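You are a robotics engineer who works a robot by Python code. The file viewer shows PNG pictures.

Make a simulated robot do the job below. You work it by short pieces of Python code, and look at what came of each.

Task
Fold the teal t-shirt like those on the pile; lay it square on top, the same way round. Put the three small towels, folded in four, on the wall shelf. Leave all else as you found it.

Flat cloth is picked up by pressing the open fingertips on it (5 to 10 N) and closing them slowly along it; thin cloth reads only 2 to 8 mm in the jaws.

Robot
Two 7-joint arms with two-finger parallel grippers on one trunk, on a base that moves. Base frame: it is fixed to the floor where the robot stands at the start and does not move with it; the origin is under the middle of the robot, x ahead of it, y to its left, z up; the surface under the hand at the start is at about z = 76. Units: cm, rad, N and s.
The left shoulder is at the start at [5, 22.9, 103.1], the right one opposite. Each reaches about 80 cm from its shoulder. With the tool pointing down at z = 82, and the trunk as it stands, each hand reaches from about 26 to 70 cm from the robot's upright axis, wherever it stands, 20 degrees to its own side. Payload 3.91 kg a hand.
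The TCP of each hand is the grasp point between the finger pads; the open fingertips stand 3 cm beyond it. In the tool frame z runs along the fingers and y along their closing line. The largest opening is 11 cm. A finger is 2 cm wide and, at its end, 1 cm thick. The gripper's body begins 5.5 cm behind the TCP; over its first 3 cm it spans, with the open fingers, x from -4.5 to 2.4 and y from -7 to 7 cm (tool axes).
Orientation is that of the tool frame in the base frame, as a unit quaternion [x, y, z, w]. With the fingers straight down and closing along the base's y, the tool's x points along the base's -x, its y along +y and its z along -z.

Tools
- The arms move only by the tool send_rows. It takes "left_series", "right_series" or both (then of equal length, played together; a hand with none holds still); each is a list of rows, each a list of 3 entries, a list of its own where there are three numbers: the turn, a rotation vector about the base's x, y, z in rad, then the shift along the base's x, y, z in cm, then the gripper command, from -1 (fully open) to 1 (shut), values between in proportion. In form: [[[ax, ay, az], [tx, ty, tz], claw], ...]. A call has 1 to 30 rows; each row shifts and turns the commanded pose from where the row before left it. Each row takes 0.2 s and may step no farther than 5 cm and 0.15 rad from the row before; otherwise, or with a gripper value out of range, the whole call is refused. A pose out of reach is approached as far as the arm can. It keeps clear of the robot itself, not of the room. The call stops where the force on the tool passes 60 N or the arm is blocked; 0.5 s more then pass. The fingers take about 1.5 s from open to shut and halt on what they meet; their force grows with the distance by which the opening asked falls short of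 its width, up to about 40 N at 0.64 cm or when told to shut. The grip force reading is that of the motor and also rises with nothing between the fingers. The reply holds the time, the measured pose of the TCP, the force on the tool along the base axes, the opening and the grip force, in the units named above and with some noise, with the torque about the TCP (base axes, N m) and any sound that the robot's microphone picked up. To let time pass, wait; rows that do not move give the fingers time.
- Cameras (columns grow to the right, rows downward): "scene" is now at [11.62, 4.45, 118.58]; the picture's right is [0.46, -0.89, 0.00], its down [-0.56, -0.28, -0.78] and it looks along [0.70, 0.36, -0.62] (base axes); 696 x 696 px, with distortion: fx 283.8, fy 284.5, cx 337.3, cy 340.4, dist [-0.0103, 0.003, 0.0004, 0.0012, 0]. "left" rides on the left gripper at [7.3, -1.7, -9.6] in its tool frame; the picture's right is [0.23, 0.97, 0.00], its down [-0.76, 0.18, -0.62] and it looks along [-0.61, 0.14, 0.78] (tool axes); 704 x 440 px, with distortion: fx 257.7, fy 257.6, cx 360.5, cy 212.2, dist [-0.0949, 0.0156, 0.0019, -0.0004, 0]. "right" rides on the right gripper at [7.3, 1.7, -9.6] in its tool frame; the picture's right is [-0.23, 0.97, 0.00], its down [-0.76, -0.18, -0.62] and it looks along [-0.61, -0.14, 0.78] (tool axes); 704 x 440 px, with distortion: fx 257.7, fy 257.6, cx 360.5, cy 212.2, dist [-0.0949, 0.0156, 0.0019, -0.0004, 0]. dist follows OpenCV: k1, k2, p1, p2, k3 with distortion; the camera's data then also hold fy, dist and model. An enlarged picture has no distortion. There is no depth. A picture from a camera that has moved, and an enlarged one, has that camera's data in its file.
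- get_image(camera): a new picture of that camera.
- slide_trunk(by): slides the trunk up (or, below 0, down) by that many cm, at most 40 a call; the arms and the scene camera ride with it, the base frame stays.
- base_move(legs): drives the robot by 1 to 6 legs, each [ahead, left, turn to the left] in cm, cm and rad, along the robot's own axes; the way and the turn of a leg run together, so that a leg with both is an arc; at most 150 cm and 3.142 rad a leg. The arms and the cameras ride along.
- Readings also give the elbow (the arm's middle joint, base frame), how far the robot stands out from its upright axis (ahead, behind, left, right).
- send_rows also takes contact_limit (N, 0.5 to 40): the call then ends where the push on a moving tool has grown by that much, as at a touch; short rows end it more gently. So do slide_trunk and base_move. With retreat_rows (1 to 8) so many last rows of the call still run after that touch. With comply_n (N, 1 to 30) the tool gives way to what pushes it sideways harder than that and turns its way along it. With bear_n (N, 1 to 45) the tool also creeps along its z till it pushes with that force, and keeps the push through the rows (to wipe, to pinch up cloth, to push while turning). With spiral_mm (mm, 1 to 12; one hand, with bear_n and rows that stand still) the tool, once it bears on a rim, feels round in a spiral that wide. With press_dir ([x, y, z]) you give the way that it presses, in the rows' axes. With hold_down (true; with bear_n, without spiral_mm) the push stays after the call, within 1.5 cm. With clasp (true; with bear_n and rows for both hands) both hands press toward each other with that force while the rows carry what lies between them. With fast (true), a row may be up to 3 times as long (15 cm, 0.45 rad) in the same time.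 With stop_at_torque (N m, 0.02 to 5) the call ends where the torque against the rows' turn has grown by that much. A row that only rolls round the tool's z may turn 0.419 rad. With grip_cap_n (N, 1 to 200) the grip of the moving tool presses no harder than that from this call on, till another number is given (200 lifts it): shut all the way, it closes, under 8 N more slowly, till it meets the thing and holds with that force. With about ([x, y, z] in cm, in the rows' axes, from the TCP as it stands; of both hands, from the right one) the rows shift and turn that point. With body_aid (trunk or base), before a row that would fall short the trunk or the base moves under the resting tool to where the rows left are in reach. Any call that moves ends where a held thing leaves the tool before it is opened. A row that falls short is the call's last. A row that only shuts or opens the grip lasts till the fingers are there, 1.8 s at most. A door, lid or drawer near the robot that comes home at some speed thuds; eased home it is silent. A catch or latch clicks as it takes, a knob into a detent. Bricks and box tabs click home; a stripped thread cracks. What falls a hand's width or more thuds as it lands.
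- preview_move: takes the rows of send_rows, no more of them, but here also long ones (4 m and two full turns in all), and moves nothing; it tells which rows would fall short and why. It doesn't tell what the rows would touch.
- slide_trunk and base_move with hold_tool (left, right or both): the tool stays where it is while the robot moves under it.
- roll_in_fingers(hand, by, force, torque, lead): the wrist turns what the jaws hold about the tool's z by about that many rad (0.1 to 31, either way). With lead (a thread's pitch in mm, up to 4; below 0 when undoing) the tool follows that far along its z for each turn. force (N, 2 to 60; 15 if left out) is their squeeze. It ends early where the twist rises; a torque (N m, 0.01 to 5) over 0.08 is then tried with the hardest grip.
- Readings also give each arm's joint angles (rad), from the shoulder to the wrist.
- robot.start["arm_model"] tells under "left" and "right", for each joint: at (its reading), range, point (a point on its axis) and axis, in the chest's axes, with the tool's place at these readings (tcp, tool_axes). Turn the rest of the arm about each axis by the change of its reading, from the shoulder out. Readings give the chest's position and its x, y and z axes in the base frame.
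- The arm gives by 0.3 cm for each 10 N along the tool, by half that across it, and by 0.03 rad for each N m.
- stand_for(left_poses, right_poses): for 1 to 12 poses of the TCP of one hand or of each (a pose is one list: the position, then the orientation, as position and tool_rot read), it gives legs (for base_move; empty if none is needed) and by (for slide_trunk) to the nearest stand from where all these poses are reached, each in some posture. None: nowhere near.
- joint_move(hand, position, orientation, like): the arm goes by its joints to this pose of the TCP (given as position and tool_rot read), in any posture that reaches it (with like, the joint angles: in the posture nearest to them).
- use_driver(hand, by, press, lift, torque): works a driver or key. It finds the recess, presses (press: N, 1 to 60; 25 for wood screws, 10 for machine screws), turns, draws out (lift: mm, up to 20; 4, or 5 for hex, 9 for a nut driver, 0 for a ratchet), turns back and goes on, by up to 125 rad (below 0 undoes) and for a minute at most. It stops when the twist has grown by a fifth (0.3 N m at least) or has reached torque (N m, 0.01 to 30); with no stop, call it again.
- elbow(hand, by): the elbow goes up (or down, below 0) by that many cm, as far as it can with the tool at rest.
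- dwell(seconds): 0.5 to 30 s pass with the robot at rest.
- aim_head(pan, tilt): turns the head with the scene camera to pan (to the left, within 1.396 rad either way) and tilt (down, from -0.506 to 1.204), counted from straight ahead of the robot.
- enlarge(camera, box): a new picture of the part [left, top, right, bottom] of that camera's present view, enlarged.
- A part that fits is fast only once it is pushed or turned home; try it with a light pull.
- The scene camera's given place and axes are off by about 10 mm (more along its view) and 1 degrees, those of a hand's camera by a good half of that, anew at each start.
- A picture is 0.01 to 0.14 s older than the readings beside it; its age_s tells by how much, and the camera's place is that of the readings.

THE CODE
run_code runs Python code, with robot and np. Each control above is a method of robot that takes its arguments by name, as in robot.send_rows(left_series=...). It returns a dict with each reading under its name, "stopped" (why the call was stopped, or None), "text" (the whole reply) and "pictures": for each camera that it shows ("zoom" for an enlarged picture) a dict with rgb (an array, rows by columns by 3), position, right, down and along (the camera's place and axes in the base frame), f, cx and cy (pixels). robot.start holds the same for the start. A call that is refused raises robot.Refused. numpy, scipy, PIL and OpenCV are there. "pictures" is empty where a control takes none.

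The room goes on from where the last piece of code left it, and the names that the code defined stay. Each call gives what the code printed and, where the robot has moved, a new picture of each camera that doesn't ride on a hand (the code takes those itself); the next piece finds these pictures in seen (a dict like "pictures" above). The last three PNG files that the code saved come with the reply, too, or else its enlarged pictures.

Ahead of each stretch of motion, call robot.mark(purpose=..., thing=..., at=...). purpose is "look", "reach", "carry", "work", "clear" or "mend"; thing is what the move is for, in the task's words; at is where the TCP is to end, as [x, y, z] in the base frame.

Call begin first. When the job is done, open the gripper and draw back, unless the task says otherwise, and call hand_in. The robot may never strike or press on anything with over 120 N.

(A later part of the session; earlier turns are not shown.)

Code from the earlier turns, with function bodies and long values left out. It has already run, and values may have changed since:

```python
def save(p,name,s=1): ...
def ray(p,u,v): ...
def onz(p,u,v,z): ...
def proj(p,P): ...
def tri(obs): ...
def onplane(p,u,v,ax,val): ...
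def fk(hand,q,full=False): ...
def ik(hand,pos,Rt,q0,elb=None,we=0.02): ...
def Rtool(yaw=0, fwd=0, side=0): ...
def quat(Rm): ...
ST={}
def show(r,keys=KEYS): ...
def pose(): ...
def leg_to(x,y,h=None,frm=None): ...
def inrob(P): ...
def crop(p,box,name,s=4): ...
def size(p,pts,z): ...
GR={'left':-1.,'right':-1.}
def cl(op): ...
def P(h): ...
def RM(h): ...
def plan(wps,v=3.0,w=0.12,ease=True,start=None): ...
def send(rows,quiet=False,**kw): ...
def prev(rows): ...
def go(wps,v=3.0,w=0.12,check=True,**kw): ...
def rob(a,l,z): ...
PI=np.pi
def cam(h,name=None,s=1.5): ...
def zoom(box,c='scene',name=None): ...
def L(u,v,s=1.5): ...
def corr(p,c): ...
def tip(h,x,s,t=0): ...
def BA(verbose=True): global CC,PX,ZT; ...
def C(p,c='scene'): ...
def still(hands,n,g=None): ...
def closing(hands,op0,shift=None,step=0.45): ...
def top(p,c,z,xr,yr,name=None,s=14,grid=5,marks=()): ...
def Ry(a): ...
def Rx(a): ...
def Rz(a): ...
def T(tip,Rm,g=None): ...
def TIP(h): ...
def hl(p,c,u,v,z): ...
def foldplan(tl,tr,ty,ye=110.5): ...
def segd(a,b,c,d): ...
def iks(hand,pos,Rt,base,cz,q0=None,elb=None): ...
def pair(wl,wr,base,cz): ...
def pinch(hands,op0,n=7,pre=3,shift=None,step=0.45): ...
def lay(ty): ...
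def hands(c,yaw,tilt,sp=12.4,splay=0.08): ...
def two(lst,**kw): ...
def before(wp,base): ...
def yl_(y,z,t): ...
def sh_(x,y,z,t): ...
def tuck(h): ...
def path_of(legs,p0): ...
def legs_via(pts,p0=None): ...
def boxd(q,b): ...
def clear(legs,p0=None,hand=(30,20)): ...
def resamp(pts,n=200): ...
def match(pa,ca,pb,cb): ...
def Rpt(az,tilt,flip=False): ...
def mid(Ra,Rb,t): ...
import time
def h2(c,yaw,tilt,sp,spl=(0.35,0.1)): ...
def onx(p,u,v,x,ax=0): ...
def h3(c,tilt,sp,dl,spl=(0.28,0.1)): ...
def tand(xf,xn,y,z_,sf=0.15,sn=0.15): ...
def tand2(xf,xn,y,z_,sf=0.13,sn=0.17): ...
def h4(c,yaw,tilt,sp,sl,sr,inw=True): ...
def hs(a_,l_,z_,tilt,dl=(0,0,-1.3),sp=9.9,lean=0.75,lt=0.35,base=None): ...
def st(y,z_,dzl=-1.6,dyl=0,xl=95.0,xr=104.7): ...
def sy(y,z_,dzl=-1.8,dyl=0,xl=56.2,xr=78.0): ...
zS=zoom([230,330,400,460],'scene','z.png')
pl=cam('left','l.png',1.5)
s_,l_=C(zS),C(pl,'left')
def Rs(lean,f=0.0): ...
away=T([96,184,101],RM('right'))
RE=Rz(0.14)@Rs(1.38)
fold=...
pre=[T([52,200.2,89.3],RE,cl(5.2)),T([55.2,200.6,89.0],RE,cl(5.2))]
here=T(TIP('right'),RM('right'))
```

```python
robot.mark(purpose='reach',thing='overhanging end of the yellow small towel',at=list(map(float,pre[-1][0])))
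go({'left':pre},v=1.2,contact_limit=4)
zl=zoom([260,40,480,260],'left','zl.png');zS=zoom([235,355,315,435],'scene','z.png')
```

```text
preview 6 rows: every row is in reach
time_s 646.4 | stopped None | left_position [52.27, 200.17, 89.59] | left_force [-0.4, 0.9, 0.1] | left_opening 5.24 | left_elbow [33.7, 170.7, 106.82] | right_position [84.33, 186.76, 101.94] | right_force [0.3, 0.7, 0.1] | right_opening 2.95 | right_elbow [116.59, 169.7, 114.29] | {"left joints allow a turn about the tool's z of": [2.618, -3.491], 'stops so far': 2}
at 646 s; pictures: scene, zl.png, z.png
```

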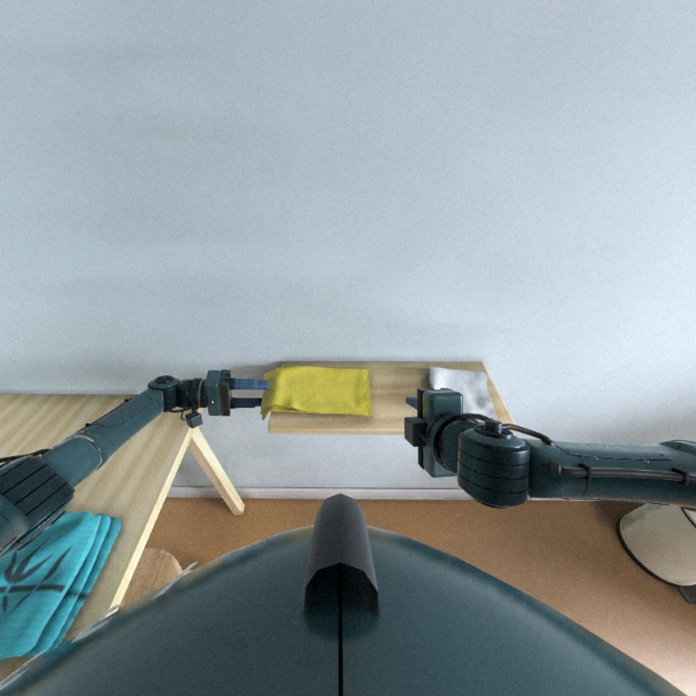

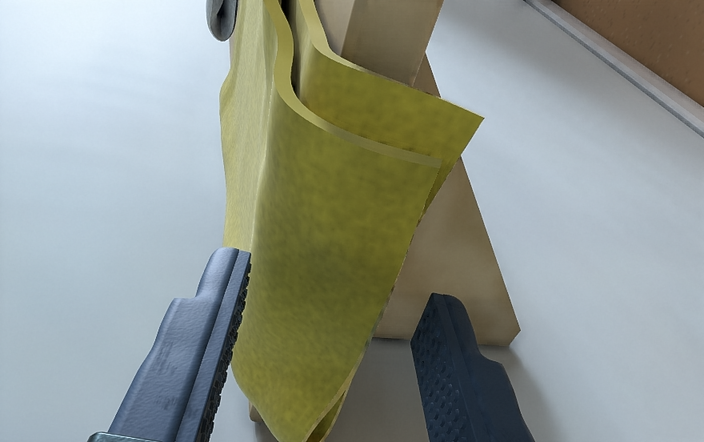

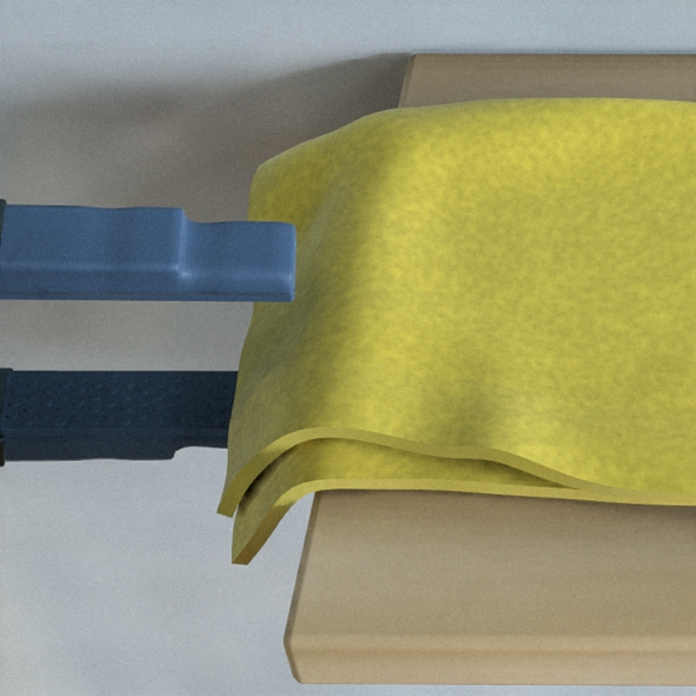

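```python
c=closing(['left'],5.2,shift={'left':[-0.3,0,1.5]},step=0.6)
send({'left':[[[0,0,0],[0.3,0.04,0],GR['left']]]*2+c['left']})
print(TIP('left'))
zl=zoom([260,40,480,260],'left','zl.png');zS=zoom([235,355,315,435],'scene','z.png')
```

```text
time_s 648.9 | stopped None | left_position [52.58, 200.28, 91.06] | left_force [-0.7, 1.1, 0.2] | left_opening 0.64 | left_elbow [32.81, 170.19, 107.0] | right_position [84.32, 186.76, 101.95] | right_force [0.1, 0.7, 0.0] | right_opening 2.95 | right_elbow [116.59, 169.7, 114.29] | {'left_mean force': [-0.52, 1.07, 0.15], 'right_mean force': [0.14, 0.59, 0.01], "left joints allow a turn about the tool's z of": [2.793, -3.491], 'stops so far': 2}
[ 55.49 200.7   90.49]
at 649 s; pictures: scene, zl.png, z.png
```

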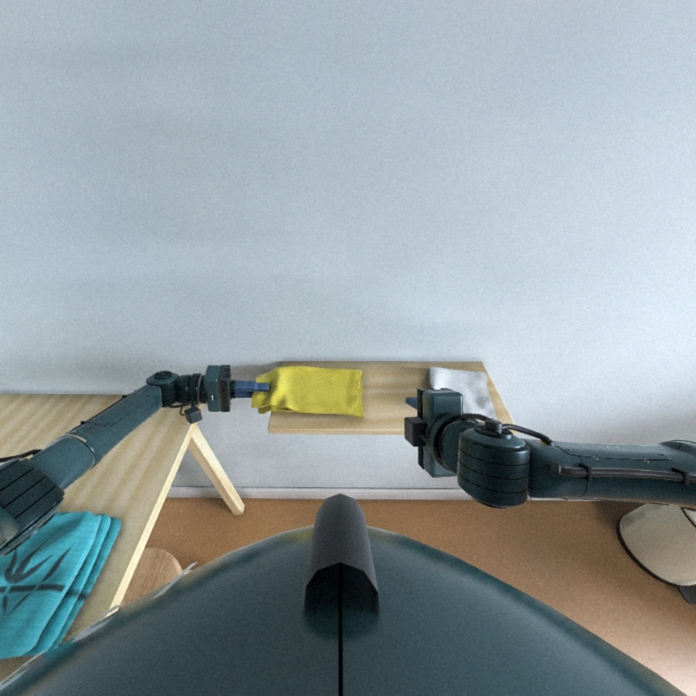

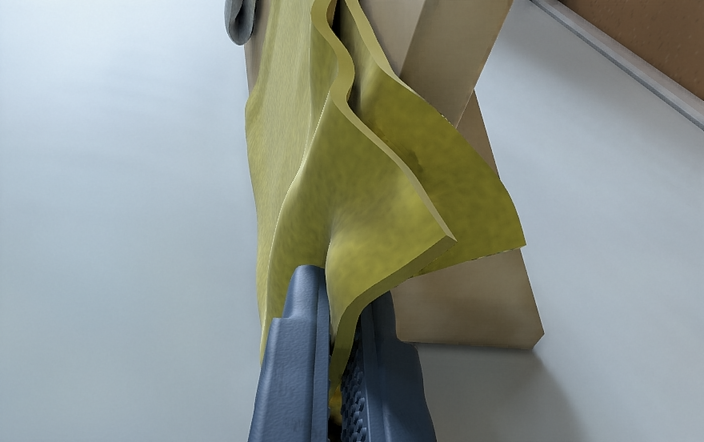

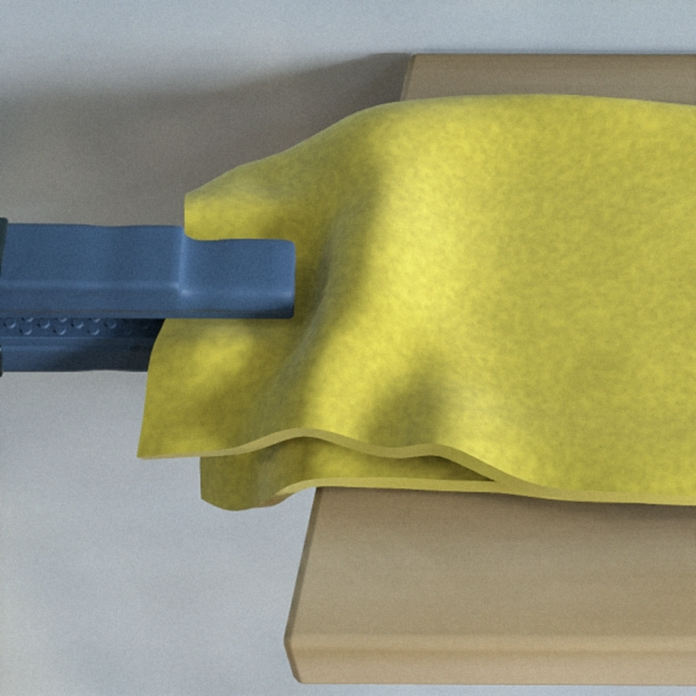

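```python
zA_=zoom([330,350,410,430],'scene','z0.png');print(np.round(onz(C(seen['scene']),363,416,90.5),1),np.round(onz(C(seen['scene']),362,370,91.5),1))
Roff=Rs(1.38).T@RE
def Rf(lean,f=0.0): return Rx(f)@Rs(lean)@Roff
robot.mark(purpose='work',thing='yellow small towel, second fold',at=[69.5,200.2,96])
go({'left':[T([53.2,200.7,92.0],Rf(1.25)),T([51.6,200.7,95.3],Rf(1.05))]},v=1.2)
time.sleep(1)
pS=cam('scene');zS=zoom([220,330,380,450],'scene','z.png');pl=cam('left','l.png',1.5)
```

```text
[ 76.4 194.   90.5] [ 76.9 206.3  91.5]
preview 7 rows: every row is in reach
time_s 650.8 | stopped None | left_position [49.01, 200.21, 96.8] | left_force [-0.4, 1.1, -0.2] | left_opening 0.64 | left_elbow [26.39, 168.89, 112.79] | right_position [84.32, 186.76, 101.94] | right_force [0.3, 0.5, -0.1] | right_opening 2.95 | right_elbow [116.59, 169.7, 114.29] | {"left joints allow a turn about the tool's z of": [3.142, -3.316], 'stops so far': 2}
at 651 s; pictures: scene, z0.png, z.png, l.png
```

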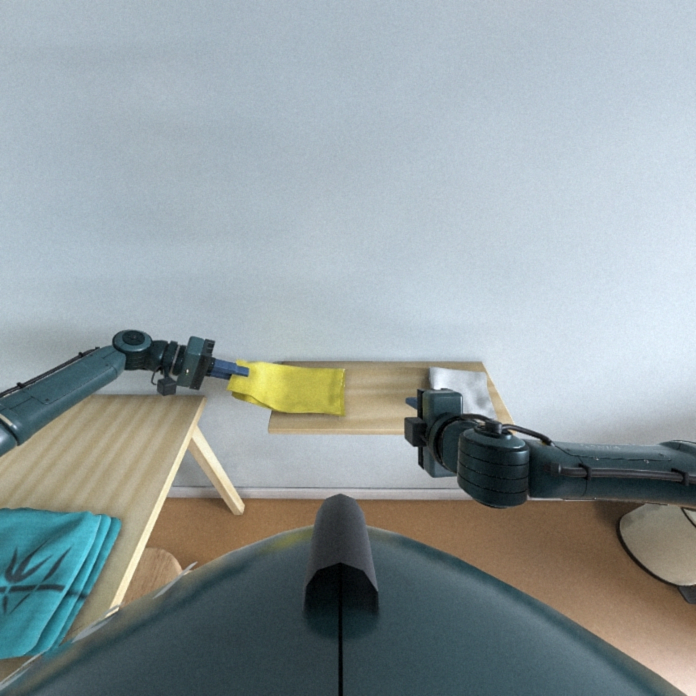

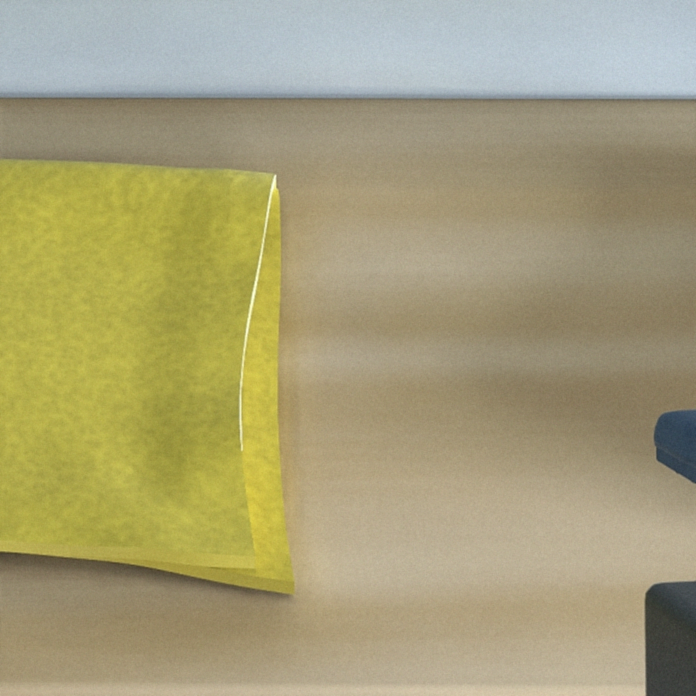

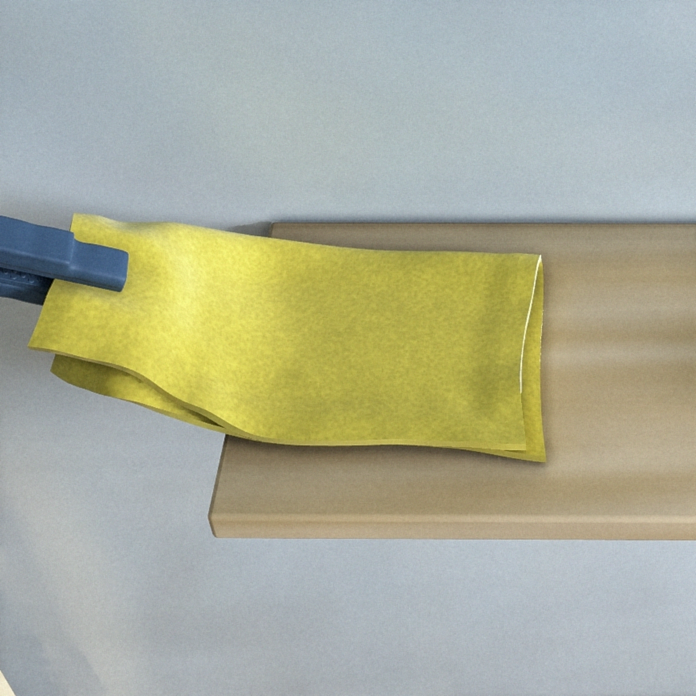

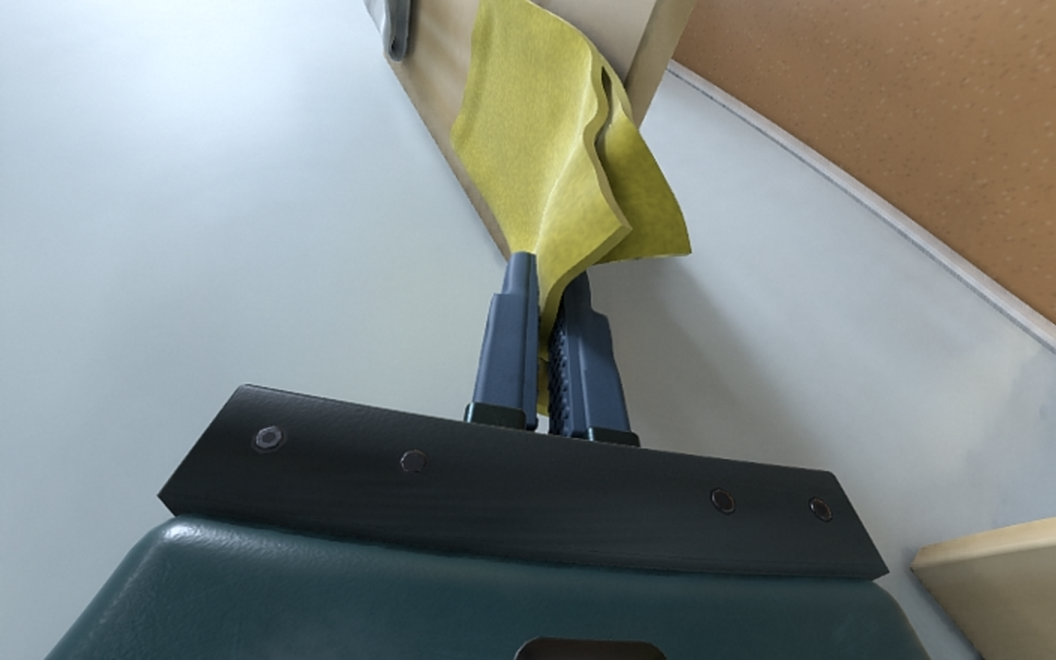

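```python
s_=C(zS);print([np.round(onz(s_,u,v,z_),1).tolist() for u,v,z_ in[(545,458,90.5),(525,446,90.9),(541,255,91.6)]])
go({'left':[T([55,200.6,99.0],Rf(0.7)),T([59.8,200.5,100.3],Rf(0.35,0.05)),T([64.3,200.4,97.6],Rf(-0.05,0.03)),T([67.3,200.3,95.0],Rf(-0.33))]},v=1.5)
time.sleep(1)
pS=cam('scene');zS=zoom([255,340,375,450],'scene','z.png');pl=cam('left','l.png',1.5);pr=cam('right','r.png',1.2)
```

```text
[[72.7, 194.1, 90.5], [71.7, 194.5, 90.9], [72.6, 206.6, 91.6]]
preview 17 rows: every row is in reach
time_s 654.7 | stopped None | left_position [68.24, 199.92, 97.78] | left_force [-0.3, 1.2, 0.0] | left_opening 0.64 | left_elbow [48.7, 182.99, 121.31] | right_position [84.29, 186.76, 101.94] | right_force [0.3, 0.4, 0.0] | right_opening 2.95 | right_elbow [116.59, 169.7, 114.29] | {"left joints allow a turn about the tool's z of": [4.189, -1.92], 'stops so far': 2}
at 655 s; pictures: scene, z.png, l.png, r.png
```

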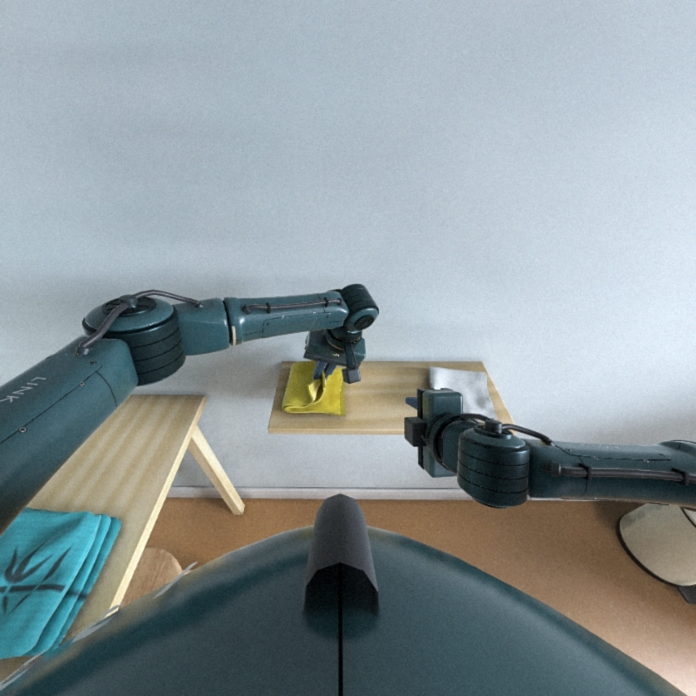

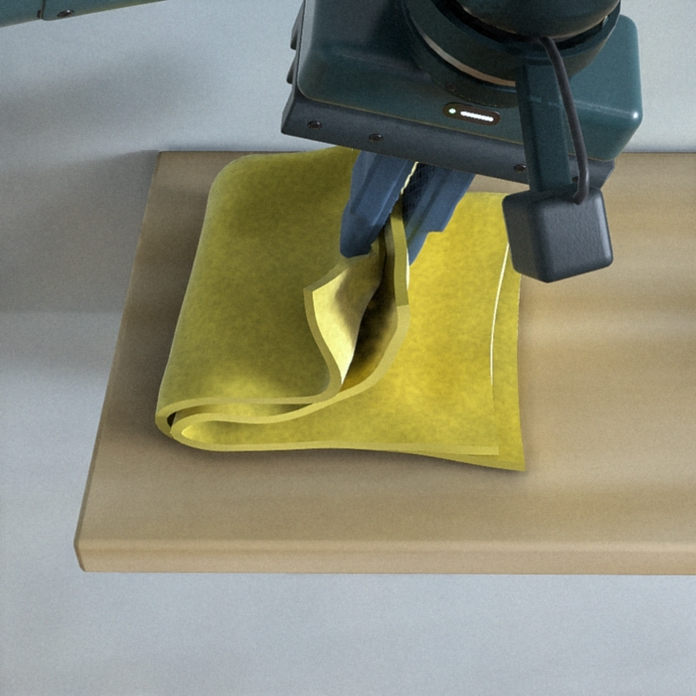

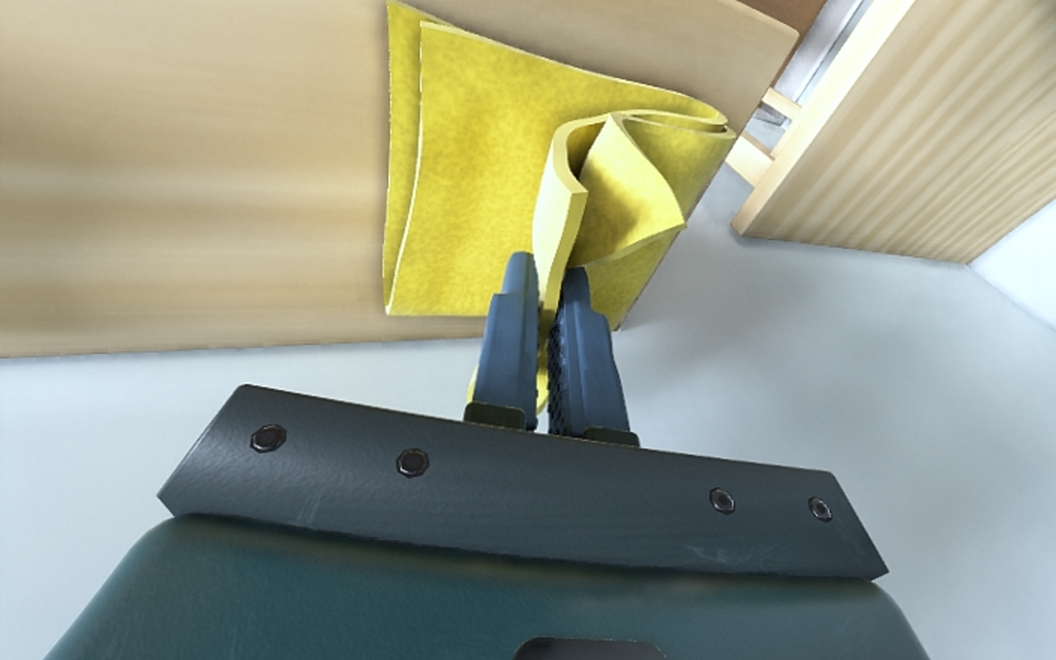

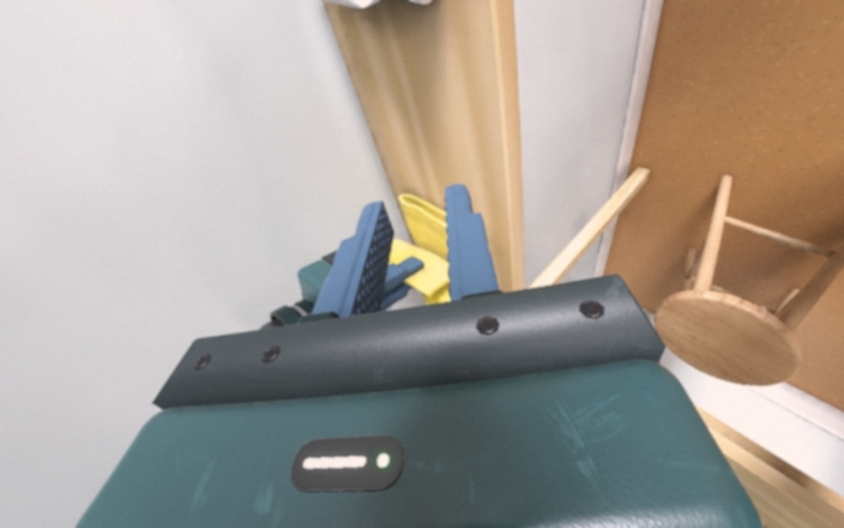

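```python
import inspect
print(TIP('left'),TIP('right'))
```

```text
[ 67.26 200.32  94.97] [ 83.92 189.    99.98]
at 655 s; pictures: none, as the robot has not moved
```

```python
ps=cam('scene');uv=proj(ps,[[68,200,92]])[0];print(uv)
z1=zoom([uv[0]-70,uv[1]-70,uv[0]+90,uv[1]+70],name='a.png')
pl=cam('left','b.png');pr=cam('right','c.png')
print(RM('left').round(2))
```

```text
[322.56 397.64]
[[-0.02 -0.94 -0.33]
 [-0.99 -0.03  0.13]
 [-0.14  0.33 -0.94]]
at 655 s; pictures: a.png, b.png, c.png
```

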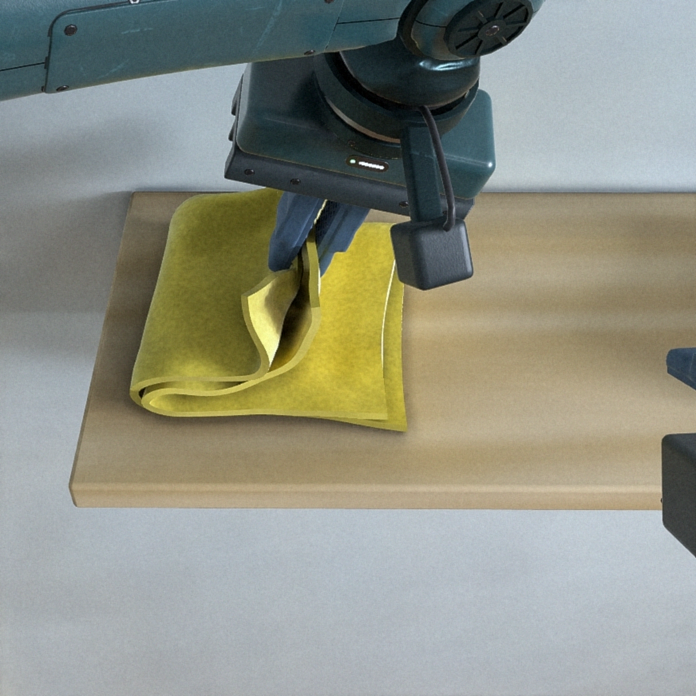

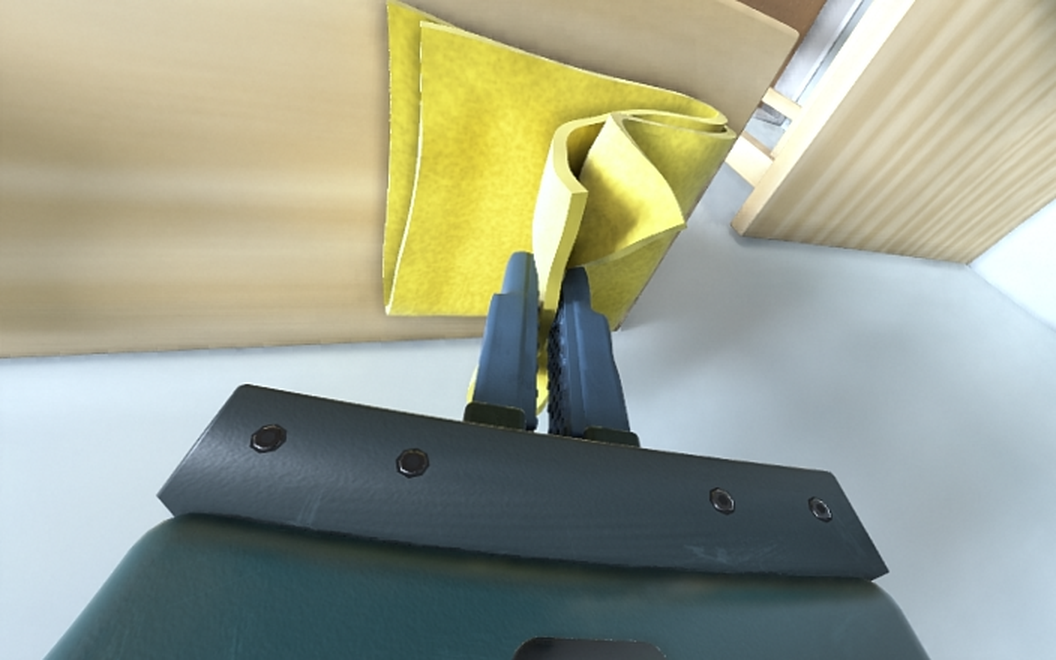

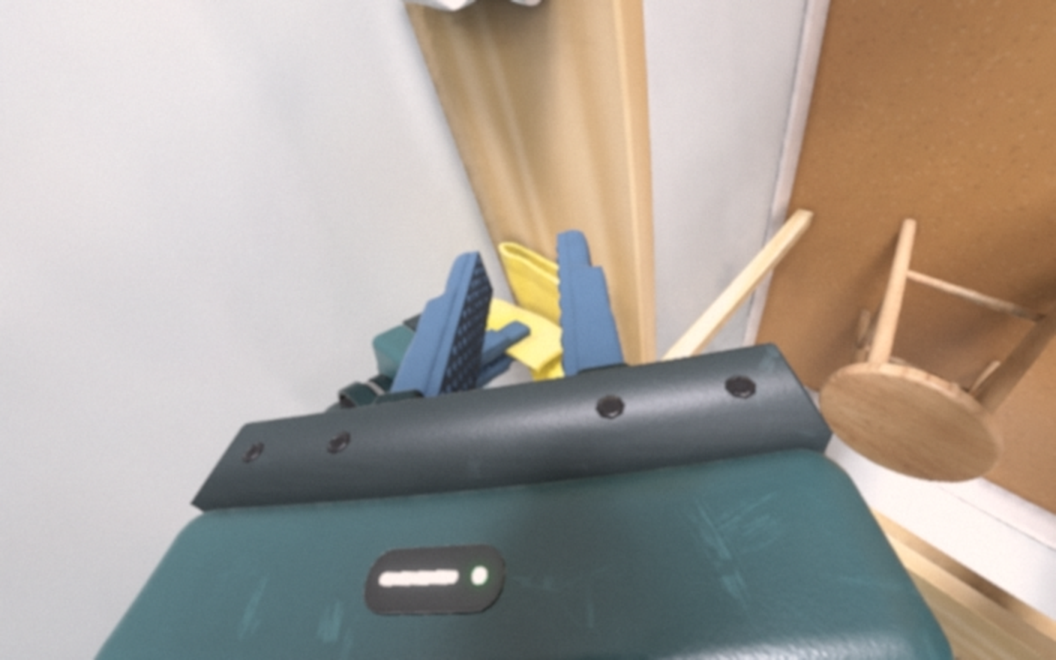

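```python
print(ST['left_elbow'],ST['right_elbow'],ST['chest position'])
for lean in(-0.45,-0.6,-0.75):
  for rt in [(84,189,100),(92,189,104)]:
    rows=plan({'left':[T((69.2,200.3,93.4),Rf(lean))],'right':[T(rt,RM('right'))]},v=1.2,w=0.06)
    print(lean,rt);prev(rows)
print(RM('right').round(2))
```

```text
[48.7, 182.99, 121.31] [116.59, 169.7, 114.29] [71.27, 147.41, 127.16]
-0.45 (84, 189, 100)
preview 4 rows: every row is in reach
-0.45 (92, 189, 104)
preview 9 rows: right hand would fall short: row 7, 8 (row 7: joint 4 at its end (1 is at the shoulder); short by 1.2 cm and 0.0 rad; the last pose is in reach with the trunk moved by -20.0 cm; with body_aid the robot looks for a place from which the rows are in reach)
-0.6 (84, 189, 100)
preview 6 rows: every row is in reach
-0.6 (92, 189, 104)
preview 9 rows: right hand would fall short: row 7, 8 (row 7: joint 4 at its end (1 is at the shoulder); short by 1.2 cm and 0.0 rad; the last pose is in reach with the trunk moved by -20.0 cm; with body_aid the robot looks for a place from which the rows are in reach)
-0.75 (84, 189, 100)
preview 8 rows: every row is in reach
-0.75 (92, 189, 104)
preview 9 rows: right hand would fall short: row 7, 8 (row 7: joint 4 at its end (1 is at the shoulder); short by 1.2 cm and 0.0 rad; the last pose is in reach with the trunk moved by -20.0 cm; with body_aid the robot looks for a place from which the rows are in reach)
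[[ 0.99  0.   -0.12]
 [ 0.09 -0.66  0.75]
 [-0.08 -0.75 -0.65]]
at 655 s; pictures: scene
```

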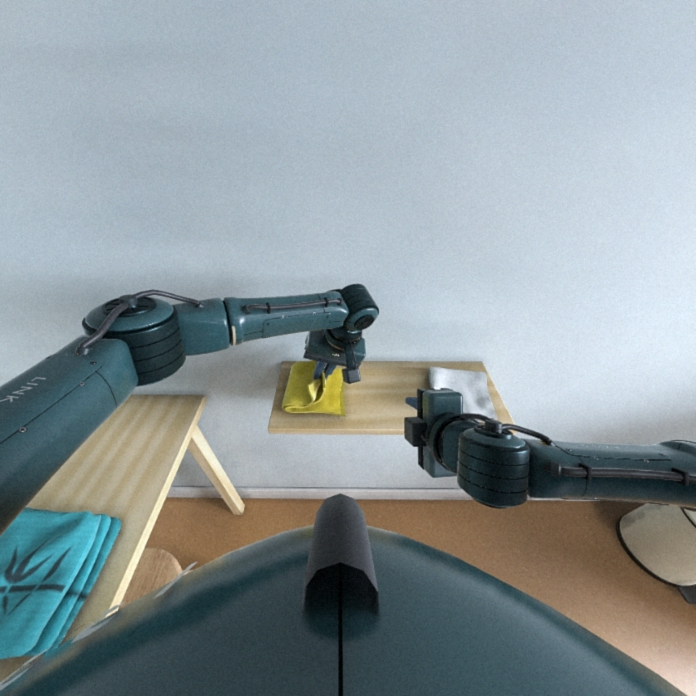

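```python
robot.mark(purpose='work',thing='yellow towel',at=list(map(float,T((69.2,200.3,93.4),Rf(-0.72))[0])))
r=go({'left':[T((69.2,200.3,93.4),Rf(-0.72))]},v=1.0,w=0.06)
ps=cam('scene')
z1=zoom([uv[0]-70,uv[1]-70,uv[0]+90,uv[1]+70],name='a.png')
pl=cam('left','b.png');pr=cam('right','c.png')
```

```text
preview 8 rows: every row is in reach
time_s 656.8 | stopped None | left_position [71.21, 199.95, 95.62] | left_force [-0.3, 1.3, 0.2] | left_opening 0.64 | left_elbow [61.21, 179.6, 119.1] | right_position [84.3, 186.76, 101.95] | right_force [0.3, 0.6, 0.1] | right_opening 2.95 | right_elbow [116.59, 169.7, 114.29] | {"left joints allow a turn about the tool's z of": [4.014, -2.094], 'stops so far': 2}
at 657 s; pictures: scene, a.png, b.png, c.png
```

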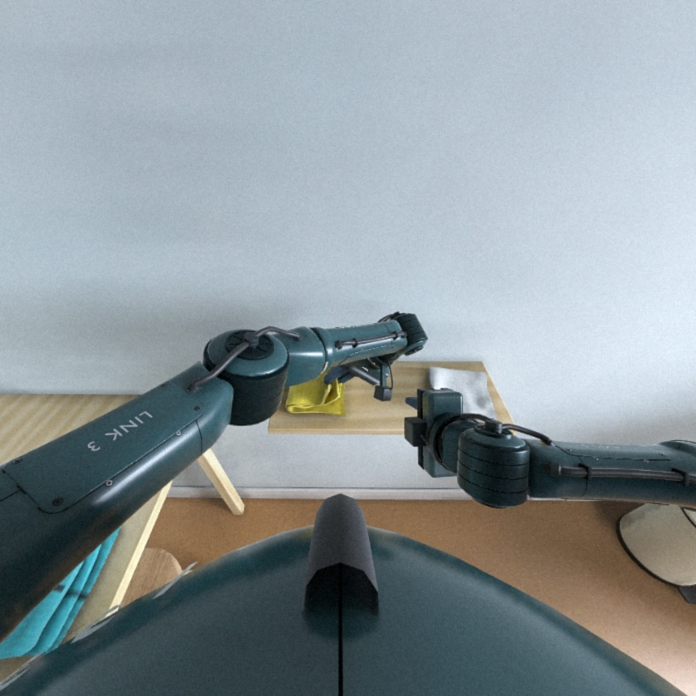

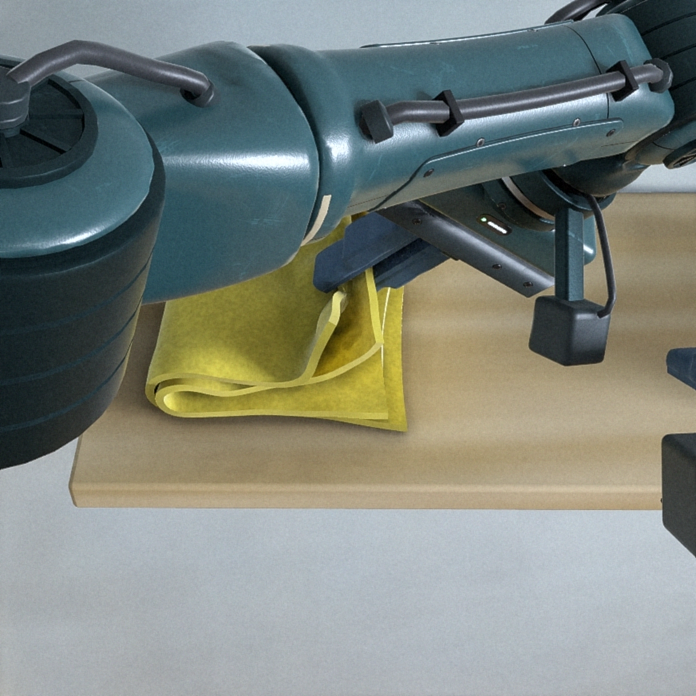

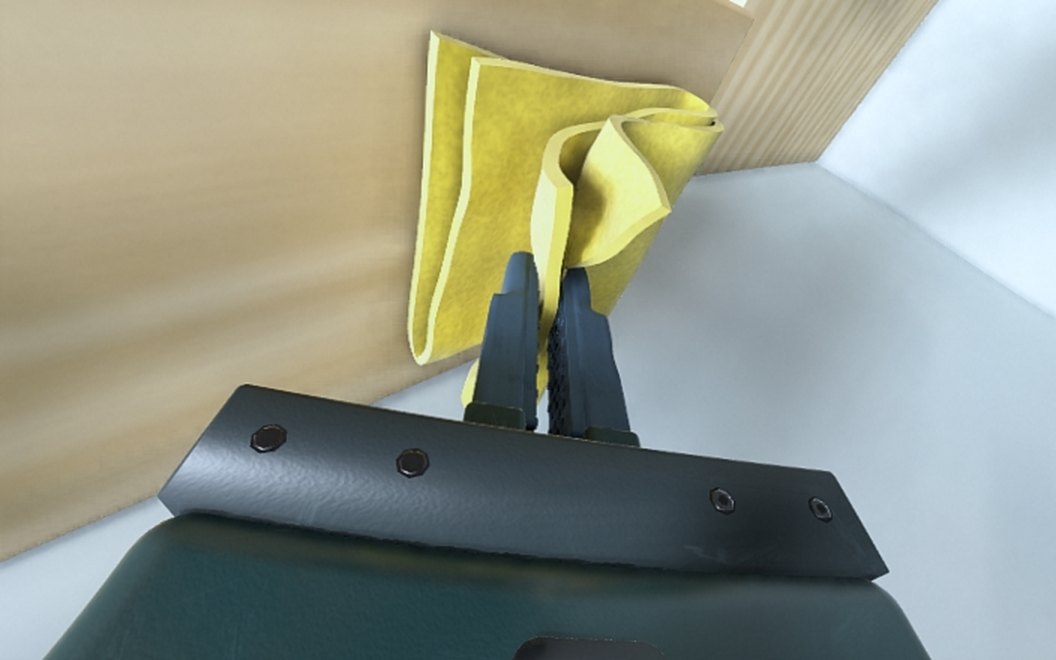

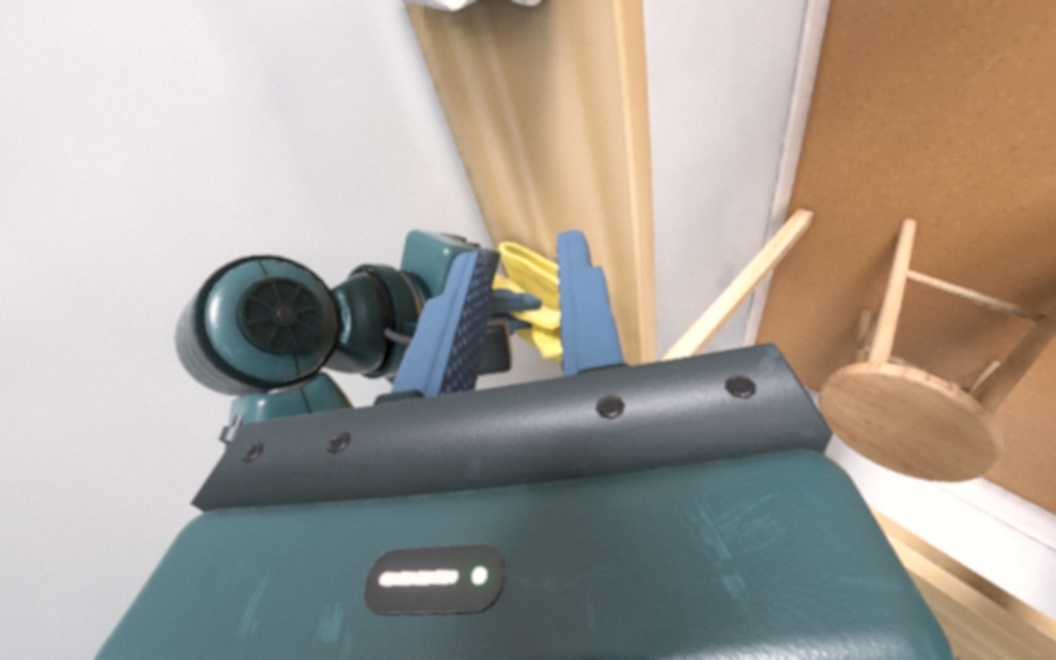

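```python
Rr=Rf(-0.72)
robot.mark(purpose='clear',thing='yellow towel',at=list(map(float,T((78,200,97),Rr)[0])))
r=send(still(['left'],1,cl(1.6)),quiet=True)
r=go({'left':[T((74.5,200.3,93.3),Rr,cl(1.6)),T((78,200,97),Rf(-0.6),cl(1.6))]},v=1.2,w=0.06)
ps=cam('scene')
z1=zoom([uv[0]-70,uv[1]-70,uv[0]+90,uv[1]+70],name='a.png')
pl=cam('left','b.png');pr=cam('right','c.png')
```

```text
preview 10 rows: left hand would fall short: row 2, 3, 4, 5, 7 (row 2: joint 2 at its end (1 is at the shoulder); short by 0.8 cm and 0.0 rad; no clear posture reaches the last pose from here; it does with the base 0.0 cm ahead and -10.0 to the left; it does with the tool turned by [-0.035, -0.524, -0.07] rad about the base axes; with body_aid the robot looks for a place from which the rows are in reach)
Traceback (most recent call last):
  File "code217", line 4, in <module>
    r=go({'left':[T((74.5,200.3,93.3),Rr,cl(1.6)),T((78,200,97),Rf(-0.6),cl(1.6))]},v=1.2,w=0.06)
  File "code28", line 60, in go
    if check and not prev(rows): raise RuntimeError('not in reach')
                                 ^^^^^^^^^^^^^^^^^^^^^^^^^^^^^^^^^^
RuntimeError: not in reach
at 662 s; pictures: scene
```

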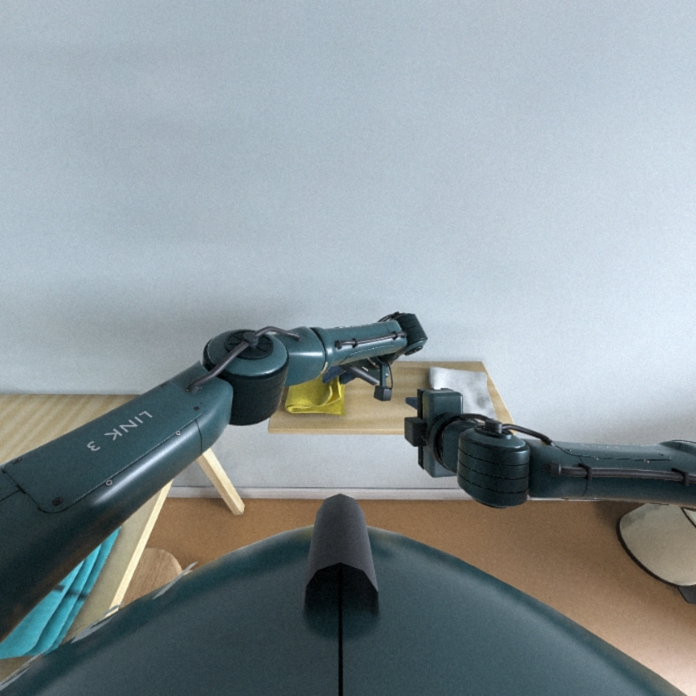

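```python
z1=zoom([uv[0]-70,uv[1]-70,uv[0]+90,uv[1]+70],name='a.png')
pl=cam('left','b.png')
for l1,l2 in((-0.5,-0.3),(-0.45,-0.25),(-0.4,-0.2)):
    rows=plan({'left':[T((74.2,200.3,93.2),Rf(l1),cl(1.6)),T((77,199.5,97),Rf(l2),cl(1.6))]},v=1.2,w=0.06);prev(rows)
```

```text
preview 9 rows: every row is in reach
preview 10 rows: every row is in reach
preview 11 rows: every row is in reach
at 662 s; pictures: scene, a.png, b.png
```

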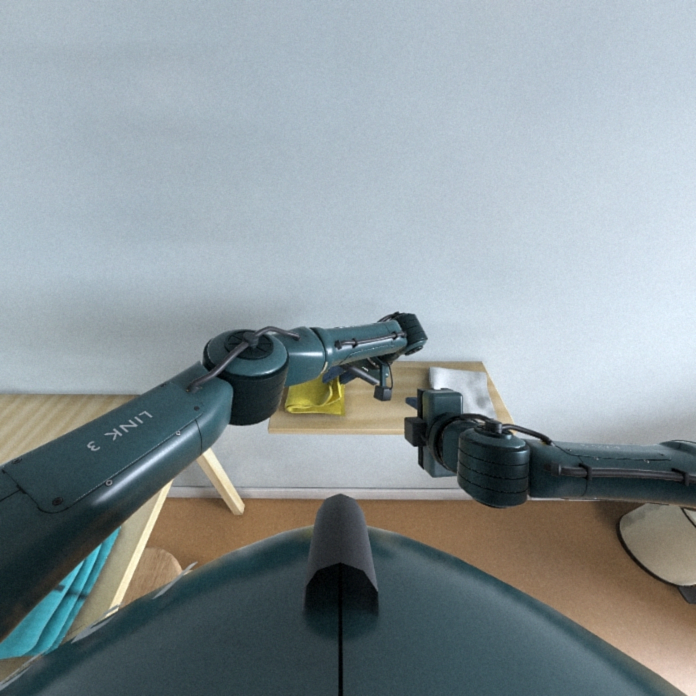

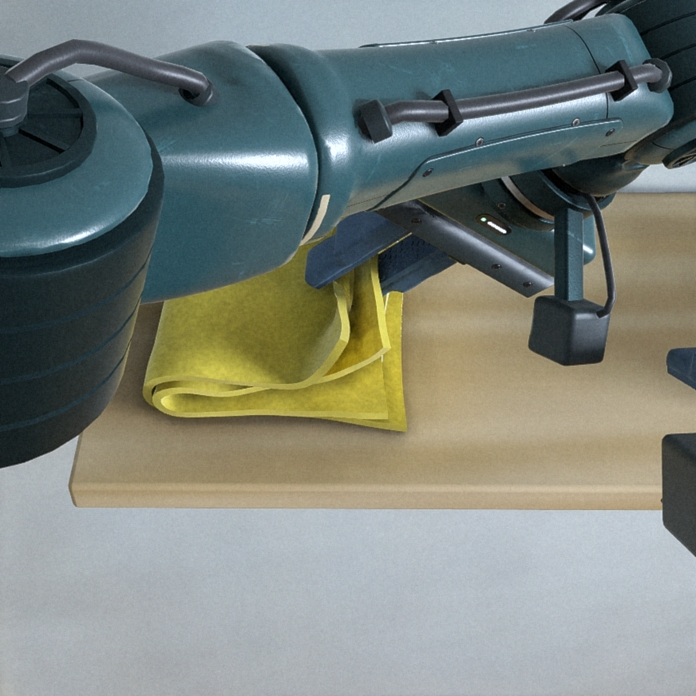

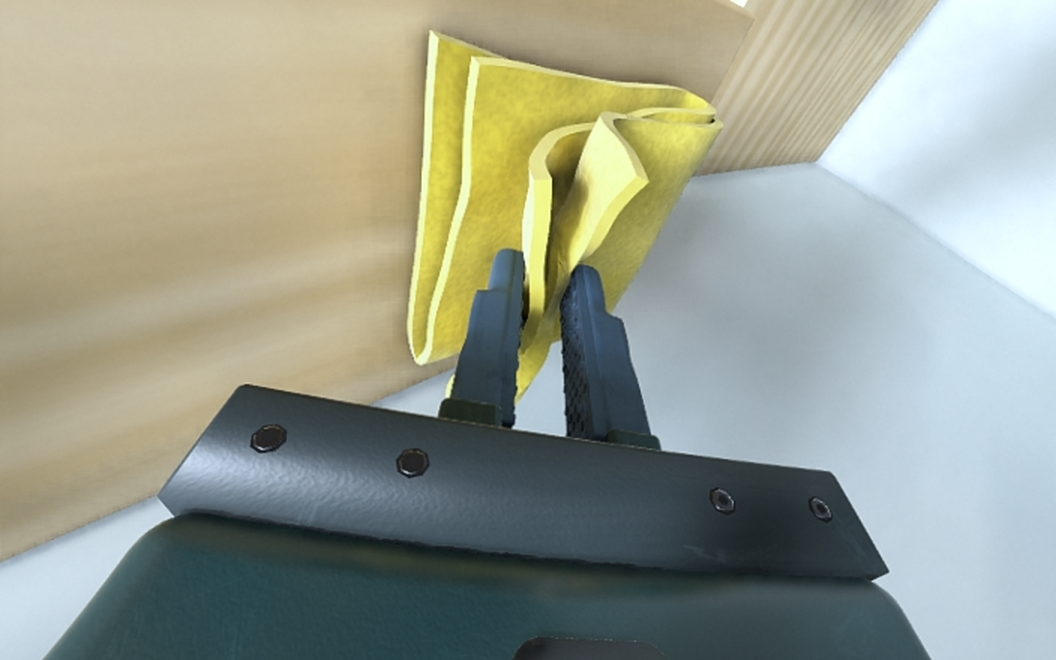

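```python
robot.mark(purpose='clear',thing='yellow towel',at=list(map(float,T((77,199.5,97),Rf(-0.3))[0])))
r=go({'left':[T((74.2,200.3,93.2),Rf(-0.5),cl(1.6)),T((77,199.5,97),Rf(-0.3),cl(1.6))]},v=1.2,w=0.06)
z1=zoom([uv[0]-70,uv[1]-70,uv[0]+90,uv[1]+70],name='a.png')
pl=cam('left','b.png');pr=cam('right','c.png')
```

```text
preview 9 rows: every row is in reach
time_s 664.1 | stopped None | left_position [77.83, 199.08, 99.85] | left_force [-0.6, 1.2, 0.2] | left_opening 1.64 | left_elbow [57.7, 181.59, 121.99] | right_position [84.31, 186.76, 101.94] | right_force [0.4, 0.5, 0.1] | right_opening 2.95 | right_elbow [116.59, 169.7, 114.29] | {"left joints allow a turn about the tool's z of": [4.014, -1.92], 'stops so far': 2}
at 665 s; pictures: scene, a.png, b.png, c.png
```

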